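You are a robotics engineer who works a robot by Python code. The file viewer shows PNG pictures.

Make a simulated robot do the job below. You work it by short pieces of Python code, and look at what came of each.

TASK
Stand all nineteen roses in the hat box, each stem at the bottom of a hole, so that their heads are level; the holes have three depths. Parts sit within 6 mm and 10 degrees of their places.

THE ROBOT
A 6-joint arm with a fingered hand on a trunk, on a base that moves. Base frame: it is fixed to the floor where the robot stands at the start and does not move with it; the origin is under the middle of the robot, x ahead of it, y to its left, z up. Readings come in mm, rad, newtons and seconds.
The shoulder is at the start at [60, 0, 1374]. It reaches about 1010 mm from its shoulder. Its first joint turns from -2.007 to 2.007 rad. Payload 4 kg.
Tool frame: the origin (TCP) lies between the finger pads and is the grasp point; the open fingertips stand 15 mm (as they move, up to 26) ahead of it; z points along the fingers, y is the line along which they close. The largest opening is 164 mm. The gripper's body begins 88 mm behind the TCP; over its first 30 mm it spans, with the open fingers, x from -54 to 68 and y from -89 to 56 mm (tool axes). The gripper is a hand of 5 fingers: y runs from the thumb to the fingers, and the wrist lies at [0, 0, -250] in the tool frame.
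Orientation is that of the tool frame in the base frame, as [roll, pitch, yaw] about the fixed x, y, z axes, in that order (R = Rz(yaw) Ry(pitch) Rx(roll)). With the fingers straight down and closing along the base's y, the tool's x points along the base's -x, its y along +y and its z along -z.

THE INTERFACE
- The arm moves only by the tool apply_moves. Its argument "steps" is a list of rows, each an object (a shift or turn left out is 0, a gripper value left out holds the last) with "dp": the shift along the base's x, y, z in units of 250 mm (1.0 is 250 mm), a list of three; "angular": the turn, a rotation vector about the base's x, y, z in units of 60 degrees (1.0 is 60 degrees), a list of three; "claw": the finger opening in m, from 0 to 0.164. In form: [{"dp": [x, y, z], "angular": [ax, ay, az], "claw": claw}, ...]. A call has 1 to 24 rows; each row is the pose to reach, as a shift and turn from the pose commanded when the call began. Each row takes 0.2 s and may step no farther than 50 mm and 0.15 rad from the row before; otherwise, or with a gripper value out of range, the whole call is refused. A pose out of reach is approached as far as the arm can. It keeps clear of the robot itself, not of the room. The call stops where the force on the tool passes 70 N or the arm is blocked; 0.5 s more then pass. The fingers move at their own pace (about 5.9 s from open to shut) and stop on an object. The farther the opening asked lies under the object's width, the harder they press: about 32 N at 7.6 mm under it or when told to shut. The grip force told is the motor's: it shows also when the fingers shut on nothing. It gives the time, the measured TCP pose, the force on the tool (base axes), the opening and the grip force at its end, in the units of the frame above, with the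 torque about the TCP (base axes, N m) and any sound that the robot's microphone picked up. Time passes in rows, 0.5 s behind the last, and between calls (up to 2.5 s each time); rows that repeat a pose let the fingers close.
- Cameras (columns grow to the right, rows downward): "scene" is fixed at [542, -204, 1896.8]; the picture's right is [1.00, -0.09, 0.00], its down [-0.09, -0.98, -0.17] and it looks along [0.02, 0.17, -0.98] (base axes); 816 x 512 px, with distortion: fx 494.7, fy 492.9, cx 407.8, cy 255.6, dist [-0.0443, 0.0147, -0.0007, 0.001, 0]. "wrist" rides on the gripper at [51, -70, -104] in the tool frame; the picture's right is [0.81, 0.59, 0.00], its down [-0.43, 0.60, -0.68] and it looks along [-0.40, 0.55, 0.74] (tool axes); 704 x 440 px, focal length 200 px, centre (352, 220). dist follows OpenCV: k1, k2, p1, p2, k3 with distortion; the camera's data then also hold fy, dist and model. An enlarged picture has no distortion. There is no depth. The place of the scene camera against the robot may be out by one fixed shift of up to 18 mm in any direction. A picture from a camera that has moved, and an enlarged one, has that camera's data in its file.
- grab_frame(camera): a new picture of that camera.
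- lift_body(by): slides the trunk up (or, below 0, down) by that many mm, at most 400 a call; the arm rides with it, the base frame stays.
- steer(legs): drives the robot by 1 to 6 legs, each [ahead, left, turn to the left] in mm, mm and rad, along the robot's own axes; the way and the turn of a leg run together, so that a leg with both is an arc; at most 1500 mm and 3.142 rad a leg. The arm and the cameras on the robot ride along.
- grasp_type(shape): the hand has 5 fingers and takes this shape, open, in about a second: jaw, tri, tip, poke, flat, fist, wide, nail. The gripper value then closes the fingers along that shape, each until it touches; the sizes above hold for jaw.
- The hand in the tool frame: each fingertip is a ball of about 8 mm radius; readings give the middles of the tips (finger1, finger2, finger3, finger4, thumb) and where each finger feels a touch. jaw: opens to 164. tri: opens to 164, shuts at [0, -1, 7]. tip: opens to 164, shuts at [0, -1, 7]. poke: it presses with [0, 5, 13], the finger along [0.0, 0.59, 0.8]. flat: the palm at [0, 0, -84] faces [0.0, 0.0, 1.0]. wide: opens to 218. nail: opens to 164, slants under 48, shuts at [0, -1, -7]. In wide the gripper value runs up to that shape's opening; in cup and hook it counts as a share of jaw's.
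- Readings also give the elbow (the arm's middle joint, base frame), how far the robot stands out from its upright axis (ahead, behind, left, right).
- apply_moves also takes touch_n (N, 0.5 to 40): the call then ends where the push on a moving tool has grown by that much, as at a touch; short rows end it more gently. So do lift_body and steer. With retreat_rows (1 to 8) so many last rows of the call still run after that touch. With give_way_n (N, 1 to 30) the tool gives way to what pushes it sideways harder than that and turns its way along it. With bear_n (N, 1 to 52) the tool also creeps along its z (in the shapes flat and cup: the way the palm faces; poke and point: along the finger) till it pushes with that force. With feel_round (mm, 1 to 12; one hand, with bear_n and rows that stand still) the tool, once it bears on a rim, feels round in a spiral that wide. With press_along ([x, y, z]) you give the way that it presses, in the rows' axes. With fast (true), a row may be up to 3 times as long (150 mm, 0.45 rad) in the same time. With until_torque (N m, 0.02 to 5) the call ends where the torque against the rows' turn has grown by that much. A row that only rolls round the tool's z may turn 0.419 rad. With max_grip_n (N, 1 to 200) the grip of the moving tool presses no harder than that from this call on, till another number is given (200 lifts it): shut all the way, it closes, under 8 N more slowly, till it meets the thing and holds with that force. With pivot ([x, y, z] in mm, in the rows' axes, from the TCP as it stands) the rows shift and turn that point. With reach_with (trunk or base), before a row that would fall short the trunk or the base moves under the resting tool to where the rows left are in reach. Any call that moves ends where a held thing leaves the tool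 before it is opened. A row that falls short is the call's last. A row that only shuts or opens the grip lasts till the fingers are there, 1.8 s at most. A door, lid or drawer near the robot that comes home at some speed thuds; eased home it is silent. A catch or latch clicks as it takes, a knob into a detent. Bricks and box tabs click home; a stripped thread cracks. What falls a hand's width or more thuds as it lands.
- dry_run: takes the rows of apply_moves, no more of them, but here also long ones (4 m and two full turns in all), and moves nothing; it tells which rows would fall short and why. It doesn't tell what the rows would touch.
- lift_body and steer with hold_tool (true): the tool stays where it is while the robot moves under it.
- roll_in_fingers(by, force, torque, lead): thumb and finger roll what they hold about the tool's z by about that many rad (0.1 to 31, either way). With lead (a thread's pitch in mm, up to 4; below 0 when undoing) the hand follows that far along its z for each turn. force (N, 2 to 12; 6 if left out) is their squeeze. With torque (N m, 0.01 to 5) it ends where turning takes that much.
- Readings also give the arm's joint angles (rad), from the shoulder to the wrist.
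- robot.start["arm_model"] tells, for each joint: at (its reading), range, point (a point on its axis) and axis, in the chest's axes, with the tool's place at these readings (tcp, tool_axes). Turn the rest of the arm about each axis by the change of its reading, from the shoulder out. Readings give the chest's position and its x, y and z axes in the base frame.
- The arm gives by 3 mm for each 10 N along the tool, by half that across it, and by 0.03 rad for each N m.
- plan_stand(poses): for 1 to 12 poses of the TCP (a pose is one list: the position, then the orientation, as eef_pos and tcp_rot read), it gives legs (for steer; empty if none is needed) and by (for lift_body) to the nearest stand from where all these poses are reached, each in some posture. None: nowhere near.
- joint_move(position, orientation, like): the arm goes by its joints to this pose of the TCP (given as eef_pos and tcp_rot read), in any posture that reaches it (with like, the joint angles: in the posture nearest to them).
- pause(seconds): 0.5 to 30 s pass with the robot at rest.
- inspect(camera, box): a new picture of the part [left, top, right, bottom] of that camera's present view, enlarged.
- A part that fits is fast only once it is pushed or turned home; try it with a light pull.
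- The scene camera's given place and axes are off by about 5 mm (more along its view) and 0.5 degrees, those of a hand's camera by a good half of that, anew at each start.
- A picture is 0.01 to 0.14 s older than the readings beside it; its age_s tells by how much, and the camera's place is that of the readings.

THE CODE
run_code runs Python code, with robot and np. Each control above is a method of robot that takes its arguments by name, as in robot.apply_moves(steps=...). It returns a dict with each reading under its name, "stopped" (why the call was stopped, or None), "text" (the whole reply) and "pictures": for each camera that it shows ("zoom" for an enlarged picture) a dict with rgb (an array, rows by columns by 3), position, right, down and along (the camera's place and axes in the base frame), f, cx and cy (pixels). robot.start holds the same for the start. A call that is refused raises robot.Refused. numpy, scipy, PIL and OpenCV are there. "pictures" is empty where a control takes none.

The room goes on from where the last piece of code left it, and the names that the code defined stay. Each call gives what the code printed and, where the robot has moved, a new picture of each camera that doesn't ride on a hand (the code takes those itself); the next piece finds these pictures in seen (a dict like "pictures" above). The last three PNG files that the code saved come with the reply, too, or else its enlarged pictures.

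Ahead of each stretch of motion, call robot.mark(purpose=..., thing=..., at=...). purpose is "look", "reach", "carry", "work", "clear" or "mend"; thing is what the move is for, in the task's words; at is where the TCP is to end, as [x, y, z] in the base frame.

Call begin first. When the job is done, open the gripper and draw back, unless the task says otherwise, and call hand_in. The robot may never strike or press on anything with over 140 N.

Request:
begin()

```text
The code runs in /workdir/runs/start0.
time_s: 0.0
eef_pos: [256.9, -261.7, 1190.0]
tcp_rot: [3.14, 0.0, -3.141]
ft_force: [0.1, 0.1, -0.1]
wrist_torque: [0.0, -0.04, -0.02]
finger_gap: 164.0
gripper_force: 0.0
shape: jaw
fingertips: [[85.8, -27.5, 6.4], [53.6, 72.7, 7.1], [-53.8, 73.0, 7.5], [-85.4, -27.4, 7.0], [-0.4, -89.9, 7.0]]
joint angles: [0.925, 0.002, 0.0, 2.443, 0.0, 0.696, -2.496]
elbow: [83.9, -32.6, 1726.2]
trunk travel left (down, up): [-902.0, 88.0]
robot x, y, heading: [-4.3, -3.8, 0.003]
stands out: [355.0, 308.0, 308.0, 361.0]
chest position: [-1.5, -0.5, 1373.4]
chest axes: [[1.0, 0.0, -0.0002], [0.0, 1.0, -0.0001], [0.0002, 0.0001, 1.0]]
at 0 s; pictures: scene
```

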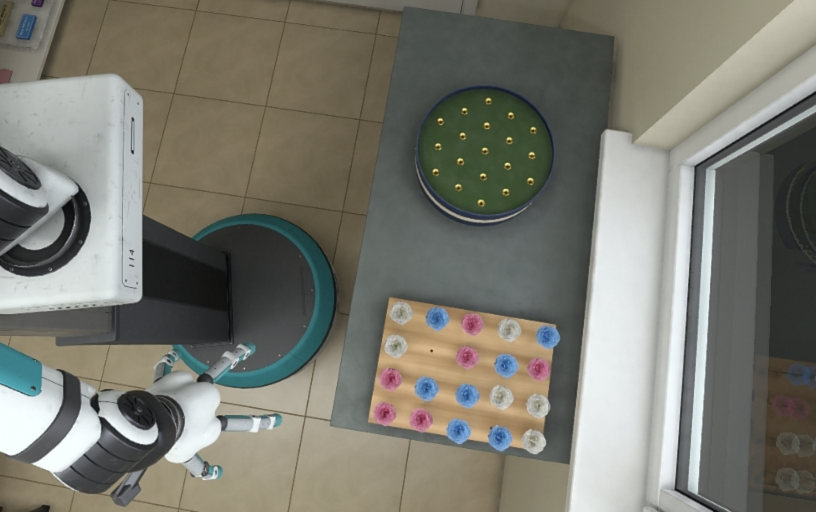

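```python
from PIL import Image
import cv2, json
print({k:v for k,v in robot.start.items() if k not in('pictures','text')})
def save(p,n): Image.fromarray(np.asarray(p['rgb']).astype(np.uint8)).save(n)
z1=robot.inspect(camera='scene',box=[400,75,570,235])['pictures']['zoom']; save(z1,'z1.png')
z2=robot.inspect(camera='scene',box=[355,285,575,465])['pictures']['zoom']; save(z2,'z2.png')
w0=robot.grab_frame(camera='wrist')['pictures']['wrist']; save(w0,'w0.png')
for p in (z1,z2,w0): print({k:(v if k!='rgb' else np.shape(v)) for k,v in p.items()})
```

```text
{'stopped': None, 'time_s': 0.0, 'eef_pos': [256.9, -261.7, 1190.0], 'tcp_rot': [3.14, 0.0, -3.141], 'ft_force': [0.1, 0.1, -0.1], 'wrist_torque': [0.0, -0.04, -0.02], 'finger_gap': 164.0, 'gripper_force': 0.0, 'shape': 'jaw', 'fingertips': [[85.8, -27.5, 6.4], [53.6, 72.7, 7.1], [-53.8, 73.0, 7.5], [-85.4, -27.4, 7.0], [-0.4, -89.9, 7.0]], 'joint angles': [0.925, 0.002, 0.0, 2.443, 0.0, 0.696, -2.496], 'elbow': [83.9, -32.6, 1726.2], 'trunk travel left (down, up)': [-902.0, 88.0], 'robot x, y, heading': [-4.3, -3.8, 0.003], 'stands out': [355.0, 308.0, 308.0, 361.0], 'chest position': [-1.5, -0.5, 1373.4], 'chest axes': [[1.0, 0.0, -0.0002], [0.0, 1.0, -0.0001], [0.0002, 0.0001, 1.0]], 'arm_model': {'at': [0.92485, 0.00157, 0.0, 2.44416, -0.00017, 0.69604, -2.49565], 'range': [[-1.95477, 1.95477], [-0.31416, 2.70526], [0.0, 0.0], [0.03491, 2.56563], [-2.86234, 2.86234], [-1.41372, 1.41372], [-3.00197, 3.00197]], 'point': [[59.7, -0.1, -99.7], [59.7, -0.1, 0.3], [59.7, -0.3, 106.2], [83.4, -31.7, 353.0], [151.3, -121.8, 278.8], [257.5, -262.5, 67.8], [257.5, -262.5, -2.2]], 'axis': [[0.0002, 0.0001, -1.0], [0.7985, 0.602, 0.0002], [0.0, 0.0, 0.0], [0.7985, 0.602, 0.0002], [0.3861, -0.5119, -0.7674], [0.7985, 0.602, 0.0002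], [0.0001, 0.0001, -1.0]], 'slides': [False, False, False, False, False, False, False], 'tcp': [257.5, -262.5, -182.2], 'tool_axes': [[-1.0, -0.0001, -0.0001], [-0.0001, 1.0, 0.0001], [0.0001, 0.0001, -1.0]]}}
{'position': array([ 542. , -204. , 1896.8]), 'right': array([ 0.996 , -0.0891,  0.    ]), 'down': array([-0.0877, -0.9811, -0.1726]), 'along': array([ 0.0154,  0.1719, -0.985 ]), 'f': 1556.9, 'cx': 162.9, 'cy': 575.1, 'age_s': 0.122, 'rgb': (510, 816, 3)}
{'position': array([ 542. , -204. , 1896.8]), 'right': array([ 0.996 , -0.0891,  0.    ]), 'down': array([-0.0877, -0.9811, -0.1726]), 'along': array([ 0.0154,  0.1719, -0.985 ]), 'f': 1376.6, 'cx': 246.8, 'cy': -82.3, 'age_s': 0.122, 'rgb': (510, 816, 3)}
{'position': array([ 206.2, -333. , 1295.8]), 'right': array([-0.8097,  0.5869, -0.0017]), 'down': array([0.4311, 0.5968, 0.6768]), 'along': array([ 0.3982,  0.5472, -0.7362]), 'f': 200.2, 'cx': 352.0, 'cy': 220.0, 'age_s': 0.12, 'rgb': (440, 704, 3)}
at 0 s; pictures: z1.png, z2.png, w0.png
```

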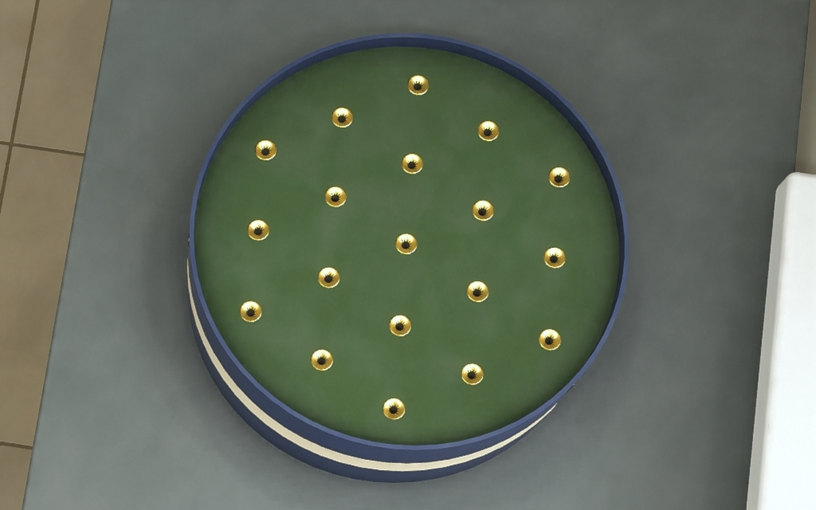

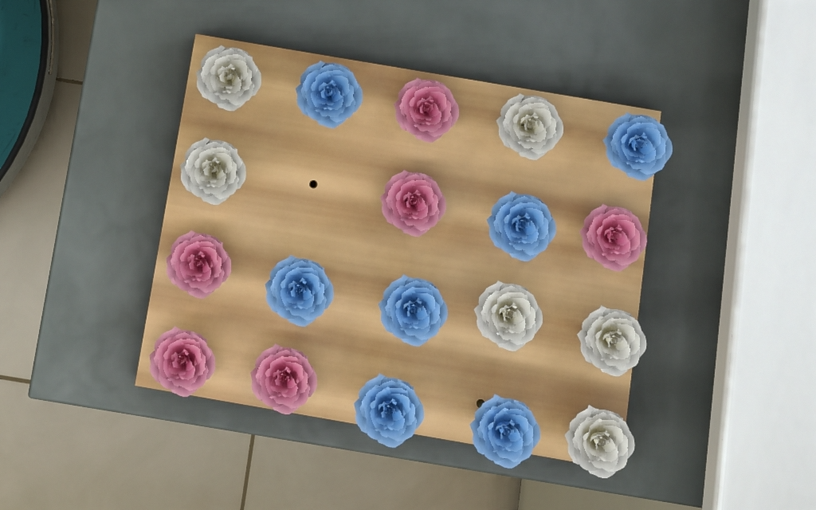

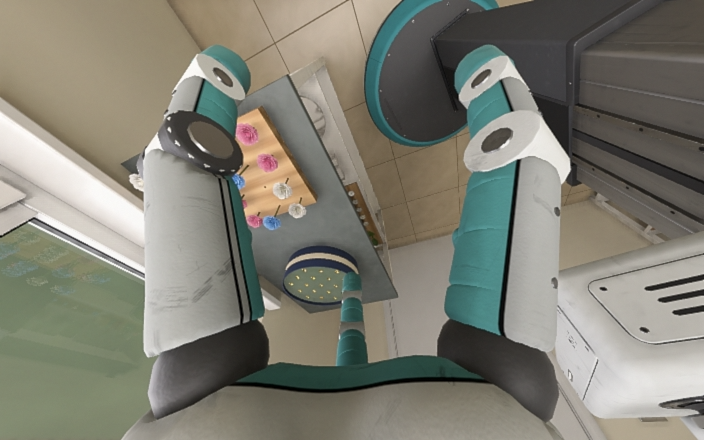

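```python
w1=robot.inspect(camera='wrist',box=[215,95,335,240])['pictures']['zoom']; save(w1,'w1.png')
w2=robot.inspect(camera='wrist',box=[265,235,385,315])['pictures']['zoom']; save(w2,'w2.png')
z3=robot.inspect(camera='scene',box=[450,120,520,185])['pictures']['zoom']; save(z3,'z3.png')
for p in (w1,w2,z3): print({k:(v if k!='rgb' else np.shape(v)) for k,v in p.items()})
```

```text
{'position': array([ 206.2, -333. , 1295.8]), 'right': array([-0.8097,  0.5869, -0.0017]), 'down': array([0.4311, 0.5968, 0.6768]), 'along': array([ 0.3982,  0.5472, -0.7362]), 'f': 607.5, 'cx': 585.7, 'cy': 379.3, 'age_s': 0.12, 'rgb': (440, 704, 3)}
{'position': array([ 206.2, -333. , 1295.8]), 'right': array([-0.8097,  0.5869, -0.0017]), 'down': array([0.4311, 0.5968, 0.6768]), 'along': array([ 0.3982,  0.5472, -0.7362]), 'f': 1101.1, 'cx': 500.5, 'cy': -82.5, 'age_s': 0.12, 'rgb': (440, 704, 3)}
{'position': array([ 542. , -204. , 1896.8]), 'right': array([ 0.996 , -0.0891,  0.    ]), 'down': array([-0.0877, -0.9811, -0.1726]), 'along': array([ 0.0154,  0.1719, -0.985 ]), 'f': 3831.6, 'cx': -191.8, 'cy': 1058.9, 'age_s': 0.122, 'rgb': (510, 816, 3)}
at 0 s; pictures: w1.png, w2.png, z3.png
```

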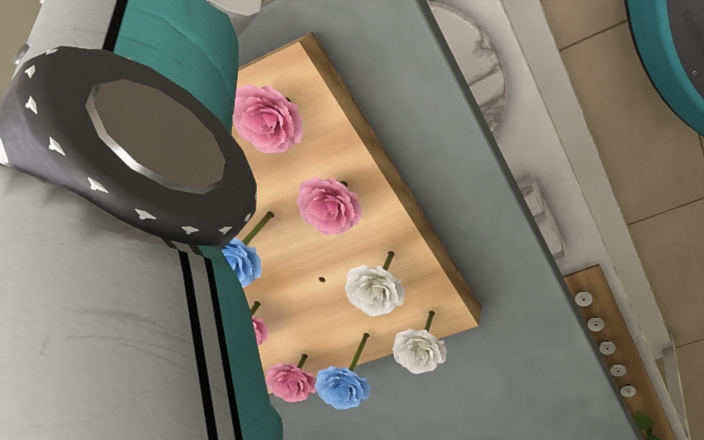

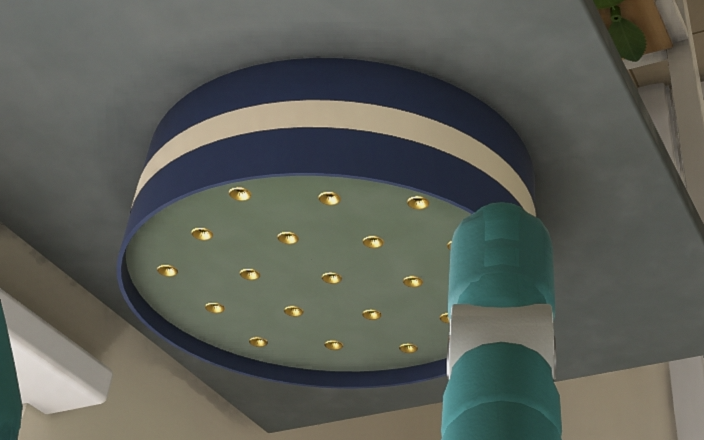

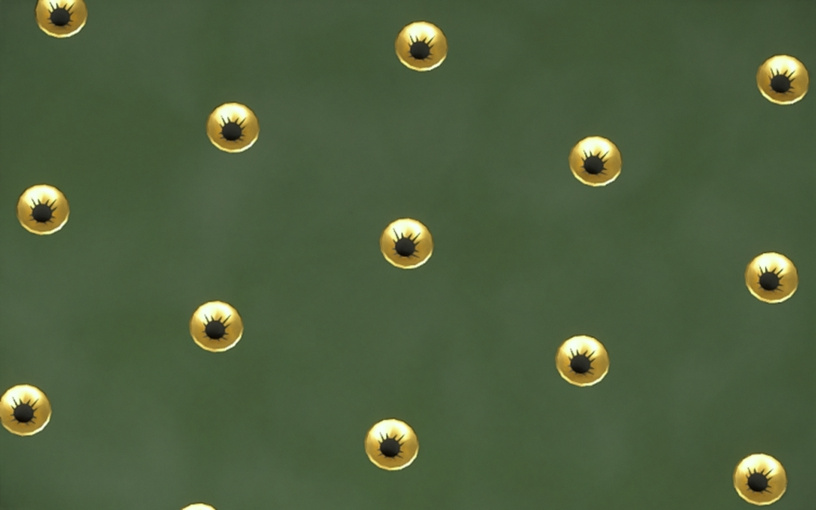

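```python
from scipy import ndimage as ndi
from scipy.optimize import least_squares
from scipy.spatial.transform import Rotation as Rot
np.set_printoptions(precision=1,suppress=True,linewidth=160)
def ray(p,uv):
    d=np.array(p['along'])+np.array(p['right'])*(uv[0]-p['cx'])/p['f']+np.array(p['down'])*(uv[1]-p['cy'])/p['f']
    return np.array(p['position'],float),d/np.linalg.norm(d)
def proj(p,X):
    d=np.asarray(X,float)-p['position']
    return np.stack([p['cx']+p['f']*(d@p['right'])/(d@p['along']),p['cy']+p['f']*(d@p['down'])/(d@p['along'])],-1)
def onz(p,uv,z):
    o,d=ray(p,uv); return o+d*(z-o[2])/d[2]
def tri(obs):
    A=np.zeros((3,3));b=np.zeros(3);rs=[ray(p,uv) for p,uv in obs]
    for o,d in rs:
        M=np.eye(3)-np.outer(d,d);A+=M;b+=M@o
    X=np.linalg.solve(A,b)
    return X,[round(float(np.linalg.norm(np.cross(X-o,d))),1) for o,d in rs]
def eyelets(p,mina=60):
    im=np.asarray(p['rgb']).astype(int)
    m=(im[...,0]>im[...,1]+3)&(im[...,0]>im[...,2]+45)|((im[...,0]>225)&(im[...,1]>215))
    m=ndi.binary_fill_holes(ndi.binary_closing(m,iterations=2))
    l,n=ndi.label(m);out=[]
    for i in range(1,n+1):
        ys,xs=np.nonzero(l==i)
        if mina<len(xs)<700 and np.ptp(xs)<35 and np.ptp(ys)<35: out.append((xs.mean(),ys.mean(),len(xs)))
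    return np.array(out)
e1=eyelets(z1);e2=eyelets(w2);print(e1,e2)
print('empty hole',tri([(z2,(313,184)),(w1,(322,280))]))
print('corner near-left',tri([(z2,(196,34)),(w1,(478,326))]),tri([(z2,(135,385)),(w1,(300,40))]))
for a,b in [((229,78),(419,350)),((213,171),(375,290)),((199,264),(329,206)),((182,361),(267,119)),((329,94),(342,387)),((427,109),(290,382))]:
    print(tri([(z2,a),(w1,b)]))
print('table corner',tri([(robot.start['pictures']['scene'],(614,37)),(w2,(268,432))]))
```

```text
[[417.8  84.4 316. ]
 [341.9 116.9 327. ]
 [487.9 130.4 323. ]
 [265.3 149.8 333. ]
 [412.  163.2 321. ]
 [558.9 176.8 327. ]
 [335.2 196.5 328. ]
 [482.7 210.1 333. ]
 [257.9 229.7 324. ]
 [405.8 243.5 333. ]
 [554.2 257.4 336. ]
 [328.4 277.3 339. ]
 [477.3 291.3 336. ]
 [250.4 311.3 344. ]
 [399.6 325.4 341. ]
 [549.5 339.4 342. ]
 [321.5 359.7 347. ]
 [471.7 373.9 346. ]
 [393.5 408.7 347. ]] [[239.8 193.7 235. ]
 [329.3 198.  234. ]
 [417.9 202.5 228. ]
 [202.  233.6 211. ]
 [287.8 237.7 208. ]
 [373.  241.6 200. ]
 [166.9 270.2 185. ]
 [249.6 274.  173. ]
 [331.5 277.8 170. ]
 [412.6 281.1 178. ]
 [214.6 307.6 154. ]
 [293.2 310.8 160. ]
 [371.5 314.2 153. ]
 [444.1 317.5  63. ]
 [258.  341.5 137. ]
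 [333.4 344.6 139. ]
 [407.9 347.8 131. ]]
empty hole (array([ 590.3, -225.2,  818.3]), [2.4, 2.4])
corner near-left (array([ 509.4, -101.8,  819.6]), [3.1, 3.1]) (array([ 442.3, -362.4,  808.3]), [2.2, 2.2])
(array([ 532.8, -141.8,  878.8]), [3.0, 3.0])
(array([ 515.6, -207.7,  877.7]), [3.0, 3.0])
(array([ 499.5, -274.3,  855.8]), [2.5, 2.5])
(array([ 481.8, -342.1,  853.9]), [2.1, 2.1])
(array([ 604.1, -161.2,  899.7]), [2.4, 2.4])
(array([ 678.6, -177.8,  860.8]), [1.8, 1.8])
table corner (array([1102.5,  479.5,  808.3]), [3.1, 3.1])
at 0 s; pictures: none, as the robot has not moved
```

```python
pairs=[(18,0),(16,1),(13,2),(17,3),(14,4),(11,5),(15,6),(12,7),(9,8),(6,9),(10,10),(7,11),(4,12),(5,14),(2,15),(0,16)]
for a,b in pairs: print(a,tri([(z1,e1[a,:2]),(w2,e2[b,:2])]))
z4=robot.inspect(camera='scene',box=[440,375,560,460])['pictures']['zoom']; save(z4,'z4.png')
w3=robot.inspect(camera='wrist',box=[245,175,325,235])['pictures']['zoom']; save(w3,'w3.png')
w4=robot.inspect(camera='wrist',box=[225,100,305,195])['pictures']['zoom']; save(w4,'w4.png')
```

```text
18 (array([722.1,  76. , 878.3]), [2.7, 2.7])
16 (array([677. , 114.7, 878.3]), [2.8, 2.8])
13 (array([631.9, 153.3, 878.6]), [3.0, 3.0])
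17 (array([777.8,  95.2, 879.1]), [2.5, 2.5])
14 (array([732.8, 133.9, 879.1]), [2.7, 2.7])
11 (array([687.9, 172.6, 879.1]), [2.9, 2.9])
15 (array([833.6, 114.3, 879.8]), [2.2, 2.2])
12 (array([788.6, 153. , 879.9]), [2.5, 2.5])
9 (array([743.6, 191.8, 879.9]), [2.7, 2.7])
6 (array([698.7, 230.4, 879.7]), [2.8, 2.8])
10 (array([844.3, 172.2, 880.5]), [2.3, 2.3])
7 (array([799.4, 210.9, 880.4]), [2.5, 2.5])
4 (array([754.6, 249.6, 880.4]), [2.7, 2.7])
5 (array([855.1, 230.1, 881. ]), [2.3, 2.3])
2 (array([810.2, 268.7, 881. ]), [2.5, 2.5])
0 (array([765.4, 307.3, 881.1]), [2.5, 2.5])
at 0 s; pictures: z4.png, w3.png, w4.png
```

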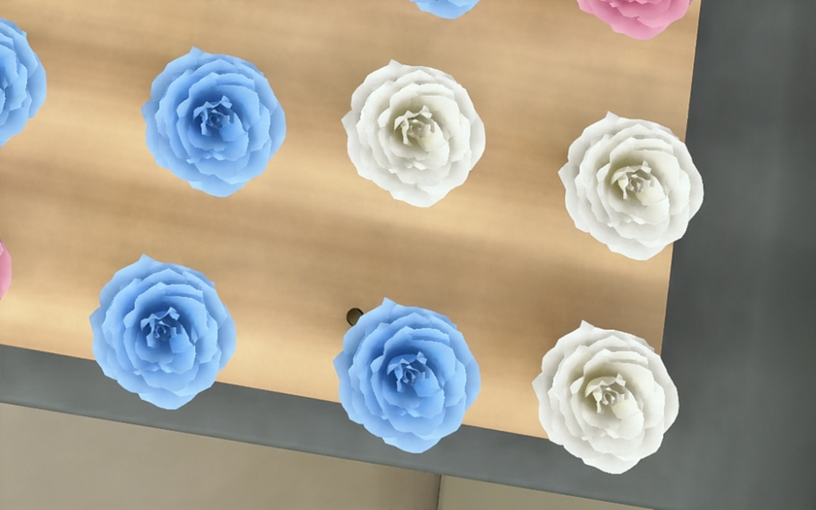

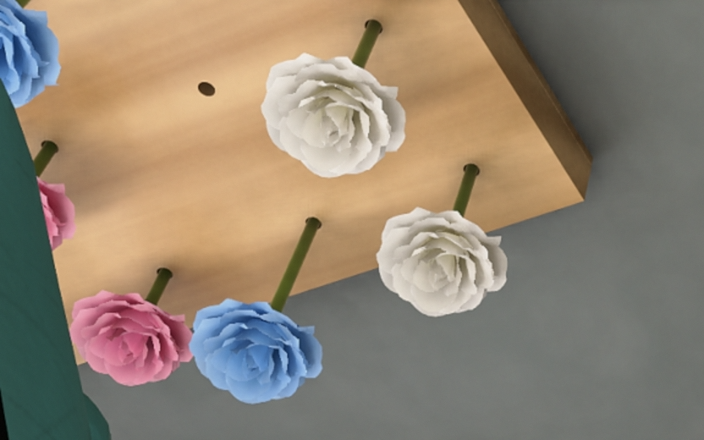

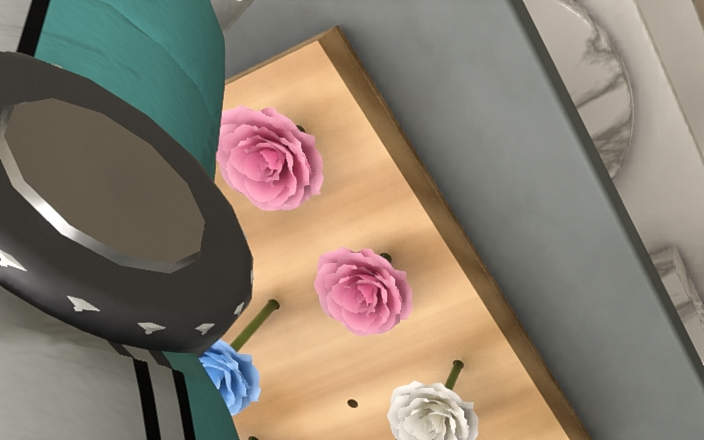

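```python
w5=robot.inspect(camera='wrist',box=[250,20,470,300])['pictures']['zoom']; save(w5,'w5.png')
z5=robot.inspect(camera='scene',box=[150,0,750,512])['pictures']['zoom']; save(z5,'z5.png')
z6=robot.inspect(camera='scene',box=[90,330,300,512])['pictures']['zoom']; save(z6,'z6.png')
heads_px=[[(229,78),(329,94),(427,109),(530,126),(638,146)],[(213,171),None,(413,203),(521,226),(614,237)],[(199,264),(299,290),(413,310),(509,316),(612,340)],[(182,361),(284,379),(388,411),(505,431),(600,441)]]
cols=['wbpwb','w-pbp','pbbww','ppbbw']
hz={'p':857,'w':878,'b':899}
for r in range(4):
    print([onz(z2,heads_px[r][c],hz[cols[r][c]])[:2] for c in range(5) if heads_px[r][c]])
ori=[np.pi,0,np.pi]
print(robot.plan_stand(poses=[[855,230,930]+ori,[765,307,930]+ori,[855,230,1030]+ori,[765,307,1030]+ori,[822,-215,870]+ori,[772,-415,870]+ori,[772,-415,1000]+ori,[482,-342,860]+ori]))
```

```text
[array([ 534.2, -144.4]), array([ 605.1, -163.4]), array([ 679.7, -179.4]), array([ 750.6, -198.8]), array([ 821.5, -219.9])]
[array([ 516.8, -210.5]), array([ 661.7, -247. ]), array([ 731.2, -267.9]), array([ 806.5, -284.6])]
[array([ 500.3, -276.6]), array([ 570.5, -297.6]), array([ 648.8, -318.3]), array([ 718.9, -330.9]), array([ 790.1, -353.9])]
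[array([ 482.3, -343.7]), array([ 554.9, -362.8]), array([ 624.1, -384. ]), array([ 703.2, -404.3]), array([ 772.4, -421.1])]
{'stopped': None, 'text': 'legs: None\nby: None', 'legs': None, 'by': None, 'pictures': {}}
at 0 s; pictures: scene, w5.png, z5.png, z6.png
```

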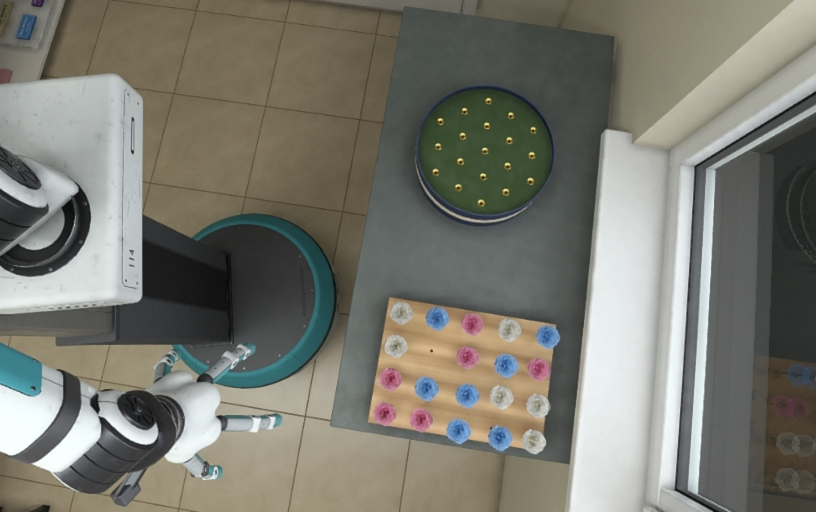

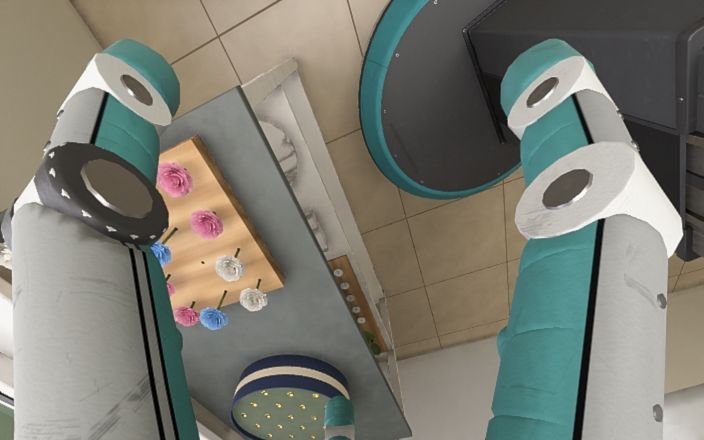

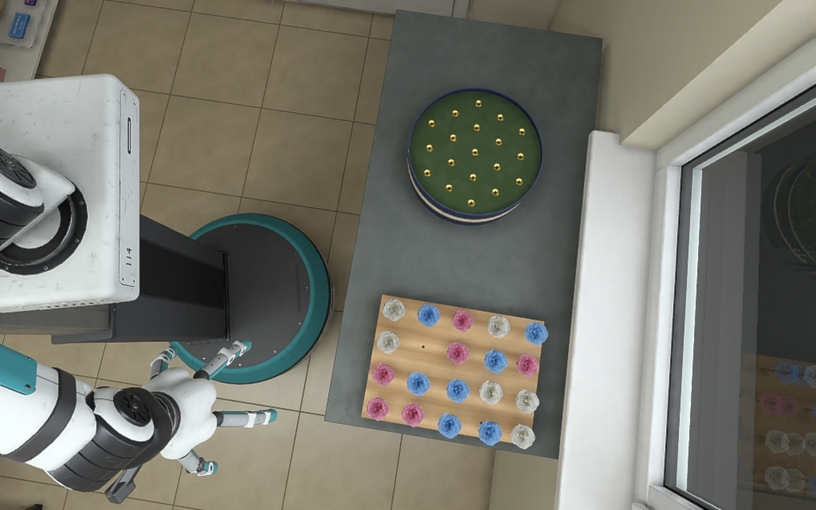

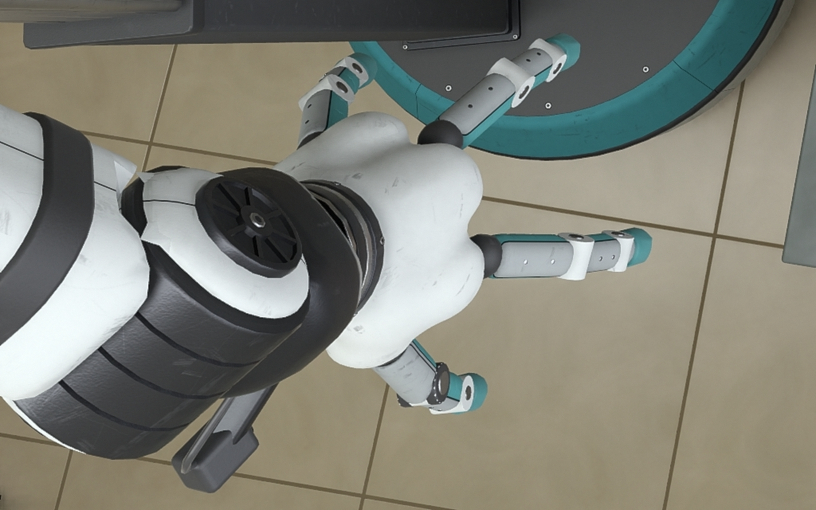

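```python
print('table corner',tri([(z5,(325,421)),(w5,(238,86))]), tri([(z5,(397,9)),(w5,(408,436))]))
print('leg',onz(w5,(296,58),0))
print('sill',tri([(z1,(795,175)),(w2,(90,345))]))
for X in [(342.3,-289.1,1183),(310.7,-188.7,1182.5),(257.3,-351.6,1183),(203.3,-189,1183)]: print(proj(z6,X))
for z in (850,900,950): print([onz(z5,p,z) for p in [(587,145),(558,450),(640,450),(655,450)]])
print(onz(z5,(333,298),60),onz(z5,(328,298),200))
print(robot.plan_stand(poses=[[855,230,930]+ori,[765,307,930]+ori,[855,230,1030]+ori,[765,307,1030]+ori]))
print(robot.plan_stand(poses=[[822,-215,870]+ori,[772,-415,870]+ori,[772,-415,1000]+ori,[482,-342,860]+ori]))
print(robot.plan_stand(poses=[[855,230,930]+ori,[765,307,1000]+ori,[772,-415,870]+ori]))
for x in (700,740,760,780,800,815):
    print(x,robot.dry_run(steps=[{'dp':[(x-256.9)/250,261.7/250,(1124-1190)/250]}])['text'])
```

```text
table corner (array([ 356.4, -369.1,  767. ]), [3.8, 3.8]) (array([610.7, 618.7, 799.2]), [3.4, 3.4])
leg [ 365.9 -353.1    0. ]
sill (array([1045.4,  222.5,  836.8]), [11.6, 11.6])
[621.5 233.5]
[554.1  41.6]
[458.5 377.2]
[349.5  60.7]
[array([1011.5,  194.9,  850. ]), array([ 847.5, -460.8,  850. ]), array([1016.6, -475.9,  850. ]), array([1047.5, -478.7,  850. ])]
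[array([989.1, 175.8, 900. ]), array([ 832.9, -448.5,  900. ]), array([ 993.9, -462.9,  900. ]), array([1023.3, -465.6,  900. ])]
[array([966.7, 156.8, 950. ]), array([ 818.3, -436.2,  950. ]), array([ 971.2, -449.9,  950. ]), array([ 999.2, -452.4,  950. ])]
[299.8 -31.   60. ] [300.6 -42.7 200. ]
{'stopped': None, 'text': 'legs: [[225.0, 450.0, 0.0]]\nby: -100.0', 'legs': [[225.0, 450.0, 0.0]], 'by': -100.0, 'pictures': {}}
{'stopped': None, 'text': 'legs: [[225.0, -675.0, 0.0]]\nby: -200.0', 'legs': [[225.0, -675.0, 0.0]], 'by': -200.0, 'pictures': {}}
{'stopped': None, 'text': 'legs: None\nby: None', 'legs': None, 'by': None, 'pictures': {}}
700 every row is in reach
fingertips at the last pose, as now bent (base frame): [[616.0, -29.0, 1118.0], [648.0, 72.0, 1118.0], [754.0, 72.0, 1118.0], [786.0, -29.0, 1118.0], [701.0, -91.0, 1118.0]]
740 every row is in reach
fingertips at the last pose, as now bent (base frame): [[656.0, -29.0, 1118.0], [688.0, 72.0, 1118.0], [794.0, 72.0, 1118.0], [826.0, -29.0, 1118.0], [741.0, -91.0, 1118.0]]
760 every row is in reach
fingertips at the last pose, as now bent (base frame): [[676.0, -29.0, 1118.0], [708.0, 72.0, 1118.0], [814.0, 72.0, 1118.0], [846.0, -29.0, 1118.0], [761.0, -91.0, 1118.0]]
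780 every row is in reach
fingertips at the last pose, as now bent (base frame): [[696.0, -29.0, 1118.0], [728.0, 72.0, 1118.0], [834.0, 72.0, 1118.0], [866.0, -29.0, 1118.0], [781.0, -91.0, 1118.0]]
800 every row is in reach
fingertips at the last pose, as now bent (base frame): [[716.0, -29.0, 1118.0], [748.0, 72.0, 1118.0], [854.0, 72.0, 1118.0], [886.0, -29.0, 1118.0], [801.0, -91.0, 1118.0]]
815 every row is in reach
fingertips at the last pose, as now bent (base frame): [[731.0, -29.0, 1118.0], [763.0, 72.0, 1118.0], [869.0, 72.0, 1118.0], [901.0, -29.0, 1118.0], [816.0, -91.0, 1118.0]]
at 0 s; pictures: scene
```

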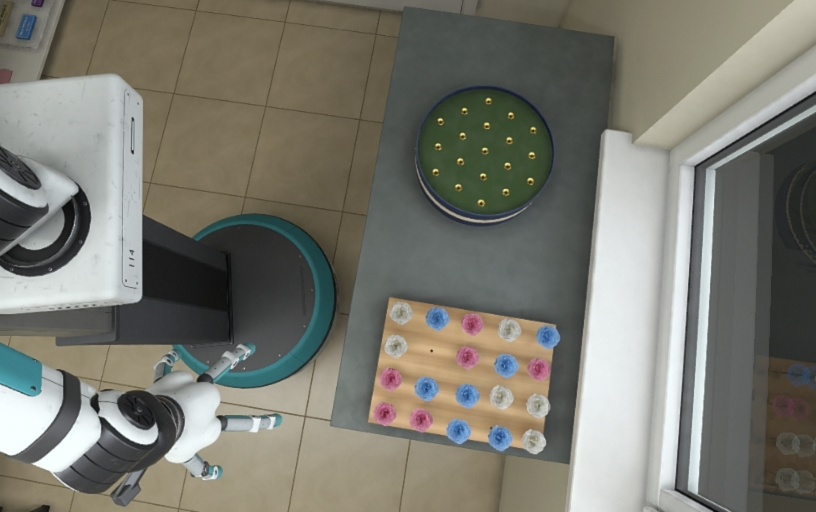

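```python
def brief(r): print({k:r[k] for k in r if k not in('text','pictures','chest axes','stands out','elbow')})
views=[]
robot.mark(purpose='reach',thing='first long (blue) rose',at=[360,-274,1045])
r=robot.grasp_type(shape='tri'); brief(r)
r=robot.steer(legs=[[102,-12,0]]); brief(r)
wa=robot.grab_frame(camera='wrist')['pictures']['wrist']; save(wa,'wa.png')
```

```text
{'stopped': None, 'time_s': 0.9, 'eef_pos': [256.8, -261.7, 1190.0], 'tcp_rot': [3.14, 0.0, -3.141], 'ft_force': [-0.3, 0.2, 0.0], 'wrist_torque': [0.0, -0.02, -0.01], 'finger_gap': 164.0, 'gripper_force': 0.0, 'shape': 'tri', 'fingertips': [[112.1, -36.0, -10.2], [53.6, 72.7, 7.1], [-53.8, 73.0, 7.5], [-112.1, -36.1, -10.7], [-0.4, -89.9, 7.0]], 'joint angles': [0.925, 0.002, 0.0, 2.443, 0.0, 0.696, -2.496], 'trunk travel left (down, up)': [-902.0, 88.0], 'robot x, y, heading': [-4.3, -3.8, 0.003], 'chest position': [-1.5, -0.5, 1373.4]}
{'stopped': None, 'time_s': 2.6, 'eef_pos': [360.7, -272.5, 1190.1], 'tcp_rot': [3.14, -0.001, -3.139], 'ft_force': [0.2, 0.1, -0.1], 'wrist_torque': [-0.01, 0.01, 0.01], 'finger_gap': 163.8, 'gripper_force': 0.0, 'shape': 'tri', 'fingertips': [[112.8, -37.6, -11.1], [53.6, 72.7, 7.1], [-53.8, 73.0, 7.5], [-114.1, -37.3, -11.1], [-0.4, -89.9, 7.0]], 'joint angles': [0.925, 0.002, 0.0, 2.445, 0.0, 0.696, -2.494], 'trunk travel left (down, up)': [-902.0, 88.0], 'robot x, y, heading': [100.9, -14.7, 0.0], 'chest position': [103.4, -11.9, 1373.3]}
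at 3 s; pictures: scene, wa.png
```

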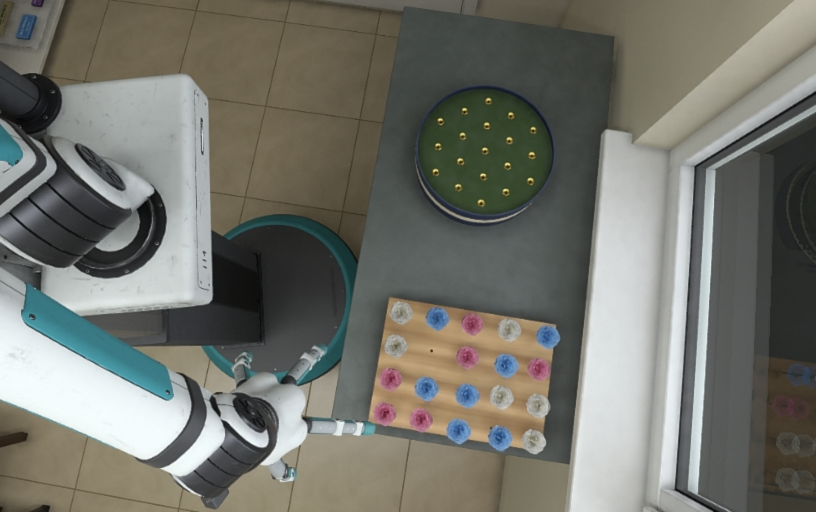

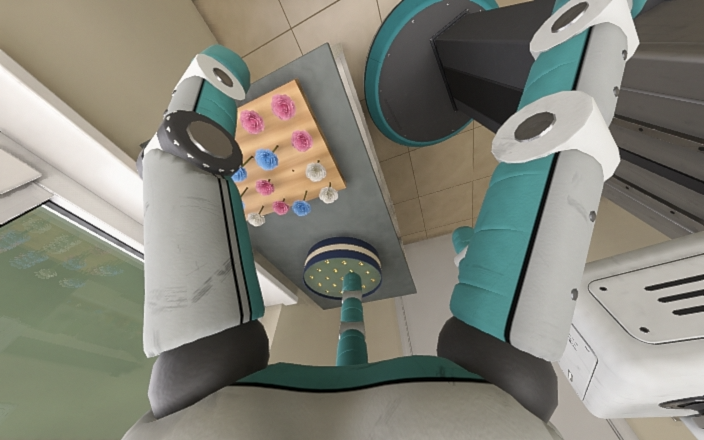

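```python
def Rm(r): return Rot.from_euler('xyz',r['tcp_rot']).as_matrix()
last=r
def snap(cam,box=None,name=None):
    p=(robot.inspect(camera=cam,box=[int(round(b)) for b in box])['pictures']['zoom'] if box is not None else robot.grab_frame(camera=cam)['pictures'][cam])
    p=dict(p);p['cam']=cam;p['tcp']=np.array(last['eef_pos']);p['R']=Rm(last)
    if name: save(p,name)
    return p
a_rack=snap('wrist',[225,70,355,235]); a_box=snap('wrist',[285,230,400,305])
last=robot.lift_body(by=-140); brief(last)
b_full=snap('wrist',None,'b0.png')
def boxof(p,pts,m=6):
    uv=proj(p,np.array(pts,float)); h,w=np.shape(p['rgb'])[:2]
    return [max(0,uv[:,0].min()-m),max(0,uv[:,1].min()-m),min(w,uv[:,0].max()+m),min(h,uv[:,1].max()+m)]
b_rack=snap('wrist',boxof(b_full,[[509,-102,815],[442,-362,810],[821,-220,900]],12),'b1.png')
b_box=snap('wrist',boxof(b_full,[[722,76,878],[632,153,878],[855,230,880],[765,307,880],[833,114,880],[654,270,880]],15),'b2.png')
```

```text
{'stopped': None, 'time_s': 4.9, 'eef_pos': [360.5, -272.9, 1051.6], 'tcp_rot': [3.14, 0.0, -3.139], 'ft_force': [0.6, 0.0, 0.3], 'wrist_torque': [0.01, 0.0, -0.02], 'finger_gap': 163.8, 'gripper_force': 0.0, 'shape': 'tri', 'fingertips': [[112.8, -37.6, -11.1], [53.6, 72.7, 7.1], [-53.8, 73.0, 7.5], [-114.1, -37.3, -11.1], [-0.4, -89.9, 7.0]], 'joint angles': [0.923, 0.0, 0.0, 2.445, 0.0, 0.696, -2.494], 'trunk travel left (down, up)': [-762.0, 228.0], 'robot x, y, heading': [100.9, -14.7, 0.0], 'chest position': [102.6, -11.6, 1233.8]}
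at 5 s; pictures: scene, b0.png, b1.png, b2.png
```

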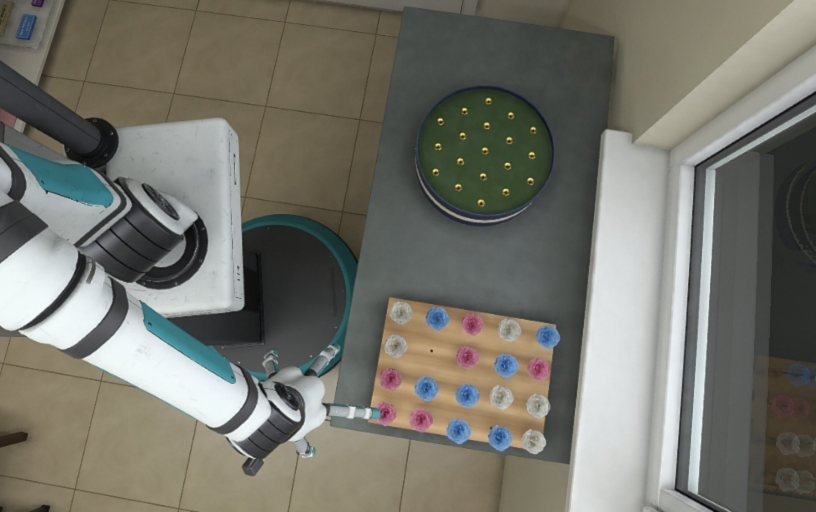

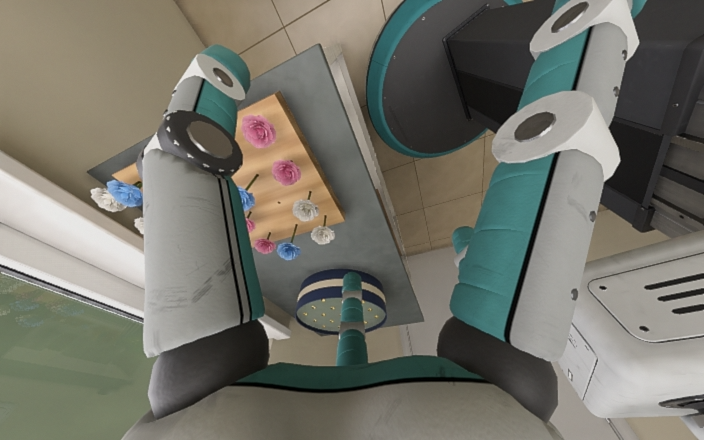

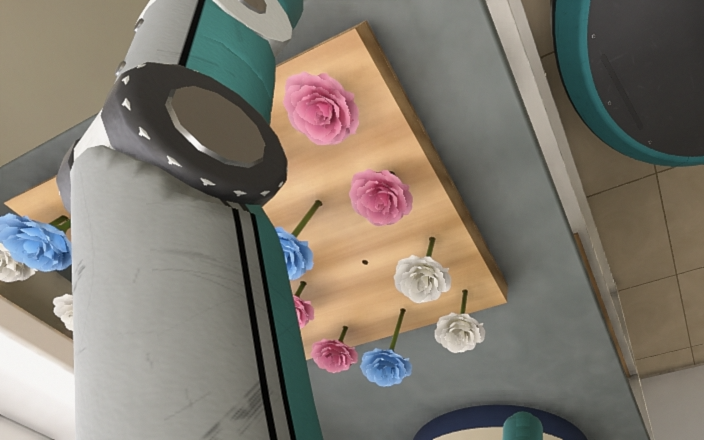

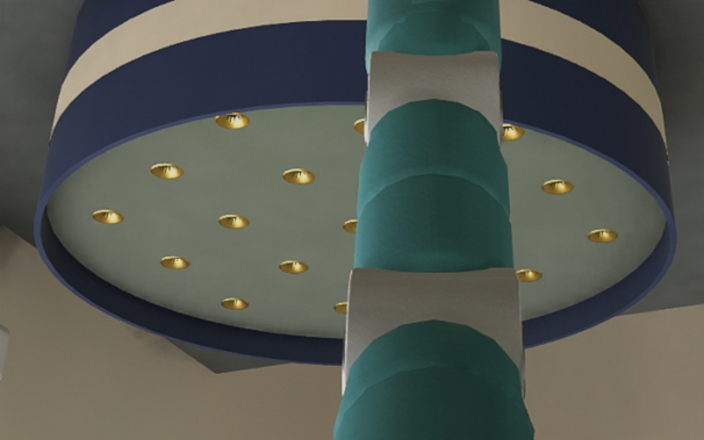

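```python
for p in (w0,w1,w2,w3,w4,w5): p['cam']='wrist';p['tcp']=np.array(robot.start['eef_pos']);p['R']=Rm(robot.start)
for p in (z1,z2,z3,z4,z5,z6): p['cam']='scene'
np.set_printoptions(precision=2)
for p in (w0,a_rack,b_full): print(p['R'].T@(p['position']-p['tcp']),np.round(p['R'].T@p['along'],4).tolist(),np.round(p['R'].T@p['right'],4).tolist())
b_r2=snap('wrist',[240,165,350,268],'b3.png')
save(a_rack,'a1.png');save(a_box,'a2.png')
print(eyelets(a_box));print(eyelets(b_box))
```

```text
[  50.74  -71.1  -105.91] [-0.3985, 0.5458, 0.7371] [0.8094, 0.5874, 0.0026]
[  49.79  -71.2  -105.36] [-0.3981, 0.5457, 0.7374] [0.8092, 0.5876, 0.0019]
[  50.88  -70.2  -104.11] [-0.3982, 0.5456, 0.7374] [0.8084, 0.5886, 0.0011]
[[263.29 187.98 314.  ]
 [362.75 193.12 312.  ]
 [461.07 198.26 305.  ]
 [214.76 234.61 282.  ]
 [310.13 239.33 270.  ]
 [404.01 241.93 163.  ]
 [497.86 248.65 260.  ]
 [170.62 277.29 247.  ]
 [262.03 281.73 240.  ]
 [349.01 285.69 145.  ]
 [531.07 294.61 216.  ]
 [217.77 320.48 213.  ]
 [305.08 324.5  205.  ]
 [476.83 332.32 204.  ]
 [261.24 360.01 180.  ]
 [343.   363.75 150.  ]
 [ 10.79 379.15 165.  ]]
[[232.8  120.87 421.  ]
 [359.15 126.03 105.  ]
 [511.88 132.53 273.  ]
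 [167.08 170.98 386.  ]
 [298.49 176.2  381.  ]
 [557.5  186.48 367.  ]
 [107.81 216.54 338.  ]
 [233.56 221.33 333.  ]
 [349.52 225.8  121.  ]
 [602.03 235.33 307.  ]
 [174.54 262.22 286.  ]
 [293.23 266.52 275.  ]
 [528.01 275.03 250.  ]
 [234.49 303.45 240.  ]
 [341.11 307.19 108.  ]]
at 5 s; pictures: b3.png, a1.png, a2.png
```

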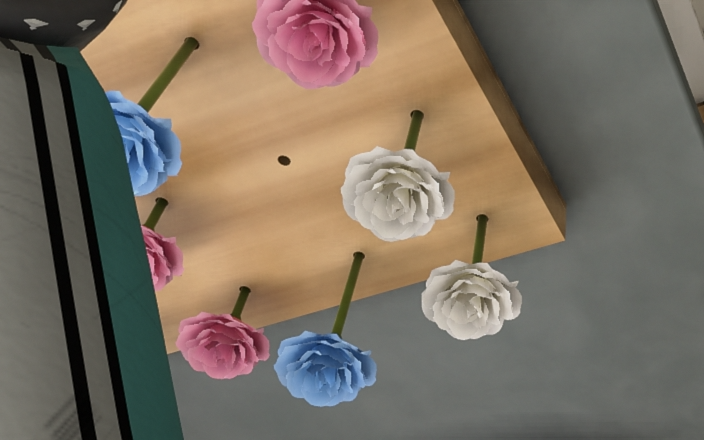

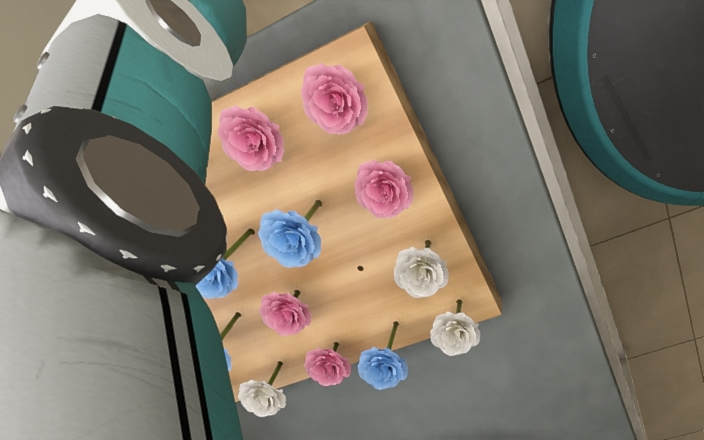

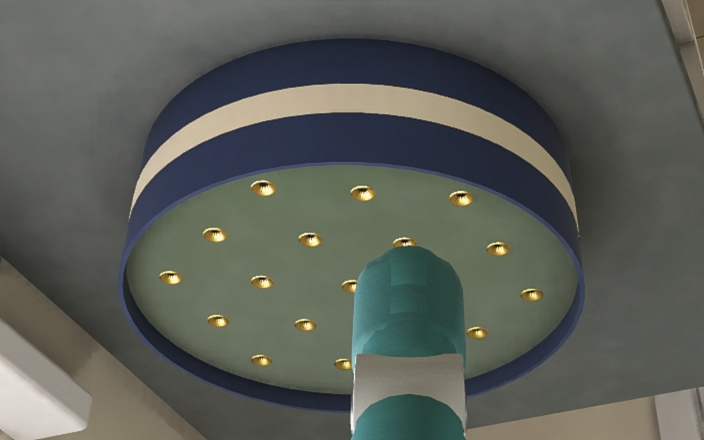

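```python
# hex indices for the 19 holes (order of e1)
H0=np.array([onz(z1,e[:2],880)[:2] for e in e1])
def hexB(a,s): return s*np.array([[np.cos(a),np.sin(a)],[np.cos(a+np.pi/3),np.sin(a+np.pi/3)]])
HIJ=np.round((H0-H0[9])@np.linalg.inv(hexB(np.radians(19.3),59)))
def holes_of(b): return np.c_[b[:2]+HIJ@hexB(b[3],b[4]),np.full(19,b[2])]
def rack_of(k,r,c):
    u=np.array([np.cos(k[3]),np.sin(k[3]),0]);v=np.array([-u[1],u[0],0])
    return k[:3]+u*k[4]*(c-1)-v*k[5]*(r-1)
def camR(p):
    M=np.c_[p['right'],p['down'],p['along']];U,_,V=np.linalg.svd(M);return U@V
def corr(p,sc=None,wc=None,e=None):
    sc=CAL['sc'] if sc is None else sc; wc=CAL['wc'] if wc is None else wc
    M=camR(p);q=dict(p)
    if p['cam']=='scene': pos=p['position']+sc[:3];M=M@Rot.from_rotvec(sc[3:]).as_matrix()
    else: pos=p['position']+M@wc[:3];M=M@Rot.from_rotvec(wc[3:]).as_matrix()
    if e is not None: pos=pos+e[:3];M=M@Rot.from_rotvec(e[3:]).as_matrix()
    q.update(position=pos,right=M[:,0],down=M[:,1],along=M[:,2]);return q
CAL=dict(sc=np.zeros(6),wc=np.zeros(6),box=np.array([743.6,191.8,879.9,np.radians(19.3),59]),rack=np.array([590,-225,815,np.radians(-14.4),74.5,69]))
OBS=[] # (pic, view id, key, uv, sigma px)
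def add_eye(p,vid,E,tol=12,cal=True):
    uv=proj(corr(p),holes_of(CAL['box']));n=0
    for e in E:
        d=np.linalg.norm(uv-e[:2],axis=1);i=int(d.argmin())
        if d[i]<tol: OBS.append((p,vid,('h',i),np.array(e[:2]),0.4));n+=1
    return n
print(add_eye(z1,None,e1),add_eye(w2,0,np.delete(e2,13,0)),add_eye(a_box,1,np.delete(eyelets(a_box),[5,9,15,16],0),20),add_eye(b_box,2,np.delete(eyelets(b_box),[0,1,2,8,14],0),20))
def addp(p,vid,d,s=1.0):
    for k,uv in d.items(): OBS.append((p,vid,k,np.array(uv,float),s))
addp(z2,None,{('r',1,1):(313,184),('p',0):(196,34),('p',1):(135,385)},0.7)
addp(z4,None,{('r',3,3):(354.5,316.5)})
addp(w3,0,{('r',1,1):(206.5,88.5),('r',1,0):(373,26),('r',0,0):(471,170),('r',0,1):(313,223),('r',0,2):(164,273),('r',1,2):(49,147),('p',0):(584,201)})
addp(w4,0,{('r',2,1):(274,304),('p',1):(319,37)})
addp(a_rack,1,{('r',1,1):(360,268),('r',2,1):(318.5,203),('r',2,2):(250,232),('r',0,0):(458.5,302),('r',0,1):(396,323.5),('r',0,3):(279,363),('r',1,3):(238,315),('p',0):(498,315),('p',1):(363,26)})
addp(b_r2,2,{('r',1,1):(284,160),('r',2,1):(191,43),('r',1,0):(417,115),('r',0,0):(482,218),('r',0,1):(359,255.5),('r',0,2):(245,290),('r',1,2):(162,202),('p',0):(564,240)})
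addp(b_rack,2,{('p',1):(354,26)})
PTS=np.array([[509.,-102],[442,-362]])
def bundle(vs=(0.4,0.0007),verbose=True):
    global PTS
    vids=sorted({o[1] for o in OBS if o[1] is not None})
    groups={}
    for o in OBS: groups.setdefault(id(o[0]),[]).append(o)
    x0=np.r_[CAL['sc'],CAL['wc'],CAL['box'],CAL['rack'],PTS.ravel(),np.zeros(6*len(vids))]
    def f(x,raw=False):
        sc,wc,b,k,P,E=x[:6],x[6:12],x[12:17],x[17:23],x[23:27].reshape(2,2),x[27:].reshape(-1,6)
        Hh=holes_of(b);res=[]
        for g in groups.values():
            q=corr(g[0][0],sc,wc,None if g[0][1] is None else E[vids.index(g[0][1])])
            X=np.array([Hh[o[2][1]] if o[2][0]=='h' else rack_of(k,*o[2][1:]) if o[2][0]=='r' else np.r_[P[o[2][1]],k[2]] for o in g])
            res.append(((proj(q,X)-np.array([o[3] for o in g]))/np.array([[o[4]] for o in g])).ravel())
        if raw: return res
        return np.r_[np.concatenate(res),sc[:3]/10,sc[3:]/0.007,wc[:3]/2.2,wc[3:]/0.004,(E[:,:3]/vs[0]).ravel(),(E[:,3:]/vs[1]).ravel()]
    s=least_squares(f,x0,x_scale='jac',loss='soft_l1',f_scale=2);x=s.x
    sd=np.sqrt(np.diag(np.linalg.inv(s.jac.T@s.jac)))
    CAL.update(sc=x[:6],wc=x[6:12],box=x[12:17],rack=x[17:23]);PTS=x[23:27].reshape(2,2)
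    if verbose:
        for n,a,b in (('sc',0,6),('wc',6,12),('box',12,17),('rack',17,23)): print(n,np.round(x[a:b],4).tolist(),'+-',np.round(sd[a:b],4).tolist())
        print('rms',[round(float(np.sqrt((r**2).mean())),2) for r in f(x,True)]);print(x[27:].reshape(-1,6)*[1,1,1,1e3,1e3,1e3])
bundle()
```

```text
19 16 13 10
sc [-3.2957, 7.1464, 11.5771, -0.0032, 0.0009, 0.0035] +- [3.5895, 3.1256, 3.658, 0.0019, 0.0026, 0.0031]
wc [-0.2982, -0.4585, 0.2626, 0.0057, 0.0021, -0.0004] +- [2.1638, 2.1802, 2.1672, 0.0008, 0.0022, 0.0024]
box [747.6126, 200.8953, 868.7106, 0.333, 60.3166] +- [3.4737, 3.4571, 2.8255, 0.0032, 0.2668]
rack [588.6465, -224.2859, 813.1413, -0.2572, 75.4594, 70.4663] +- [2.6391, 2.4386, 2.9827, 0.0034, 0.3553, 0.3485]
rms [0.13, 0.27, 0.23, 0.51, 0.47, 0.25, 0.42, 1.07, 0.94, 0.35, 0.76]
[[ 0.24  0.06 -0.1   0.16  0.21  0.14]
 [-0.76 -0.06  0.18 -0.39  0.28  0.66]
 [ 0.35 -0.01 -0.1   0.37 -0.45 -0.89]]
at 5 s; pictures: none, as the robot has not moved
```

```python
def headmask(im,col):
    im=np.asarray(im).astype(float);R,G,B=im[...,0],im[...,1],im[...,2]
    if col=='b': m=(B>R*1.25+8)&(B>G*1.1)&(B>75)
    elif col=='p': m=(R>G*1.22)&(B>G*1.0)&(R>70)
    else: m=(B>R*0.86)&(R>135)&(G>R*0.95)&(B<R*1.08)
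    return ndi.binary_opening(ndi.binary_fill_holes(ndi.binary_closing(m,iterations=2)),iterations=2)
def headblob(p,col,uv):
    m=headmask(p['rgb'],col);l,n=ndi.label(m);i=l[int(uv[1]),int(uv[0])]
    if i==0: return None
    ys,xs=np.nonzero(l==i);hull=cv2.convexHull(np.c_[xs,ys].astype(np.int32));M=cv2.moments(hull)
    return np.array([M['m10']/M['m00'],M['m01']/M['m00'],np.sqrt(M['m00']/np.pi)])
HP={}
hz={'p':855,'w':876,'b':897}
for r_ in range(4):
    for c in range(5):
        if heads_px[r_][c]:
            col=cols[r_][c];b=headblob(z2,col,heads_px[r_][c]);HP[r_,c]=b
            X=onz(corr(z2),b,hz[col]);print((r_,c),col,b,X,X[:2]-rack_of(CAL['rack'],r_,c)[:2])
for key,uv in {(0,1):(326,368),(0,2):(223,345),(0,0):(471,299),(1,0):(397,194)}.items():
    col=cols[key[0]][key[1]];b=headblob(b_r2,col,uv)
    if b is not None: print(key,col,b,tri([(corr(z2),HP[key]),(corr(b_r2),b)]))
```

```text
(0, 0) w [227.83  77.21  30.86] [ 530.17 -139.07  876.  ] [-3.42 -2.12]
(0, 1) b [328.31  93.28  31.18] [ 602.28 -158.64  897.  ] [-4.29 -2.51]
(0, 2) p [425.83 108.9   30.52] [ 677.34 -175.6   855.  ] [-2.2  -0.27]
(0, 3) w [529.32 125.51  31.48] [ 749.62 -195.27  876.  ] [-2.9  -0.75]
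(0, 4) b [638.24 145.55  32.38] [ 822.12 -216.87  897.  ] [-3.38 -3.16]
(1, 0) w [212.3  170.11  31.4 ] [ 512.61 -205.9   876.  ] [-3.06 -0.81]
(1, 2) p [412.42 202.29  31.2 ] [ 659.38 -243.63  855.  ] [-2.24 -0.15]
(1, 3) b [520.84 225.46  32.18] [ 730.24 -265.17  897.  ] [-4.37 -2.5 ]
(1, 4) p [612.99 236.71  31.68] [ 805.67 -282.53  855.  ] [-1.91 -0.66]
(2, 0) p [197.82 263.64  31.28] [ 495.3 -273.3  855. ] [-2.45 -0.05]
(2, 1) b [298.49 290.13  32.39] [ 566.84 -295.18  897.  ] [-3.89 -2.74]
(2, 2) b [412.43 309.72  32.5 ] [ 646.13 -316.11  897.  ] [ 2.43 -4.48]
(2, 3) w [507.73 315.1   32.69] [ 716.73 -328.74  876.  ] [0.05 2.08]
(2, 4) w [611.75 340.34  32.92] [ 789.41 -353.21  876.  ] [-0.25 -3.2 ]
(3, 0) p [181.5  361.14  32.  ] [ 477.3  -341.69  855.  ] [-2.53 -0.3 ]
(3, 1) p [282.87 378.75  32.17] [ 550.34 -360.97  855.  ] [-2.46 -0.39]
(3, 2) b [388.04 410.79  33.75] [ 621.33 -382.75  897.  ] [-4.45 -2.98]
(3, 3) b [504.43 431.66  33.91] [ 700.98 -404.2   897.  ] [ 2.22 -5.23]
(3, 4) w [599.48 441.56  33.62] [ 771.11 -421.49  876.  ] [-0.63 -3.34]
(0, 1) b [323.51 368.3   42.47] (array([ 602.49, -158.83,  895.9 ]), [0.3, 0.3])
(0, 2) p [221.83 344.99  38.74] (array([ 677.28, -175.66,  855.61]), [0.0, 0.0])
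(0, 0) w [470.27 299.79  43.69] (array([ 530.2 , -139.1 ,  875.96]), [0.0, 0.0])
at 5 s; pictures: none, as the robot has not moved
```

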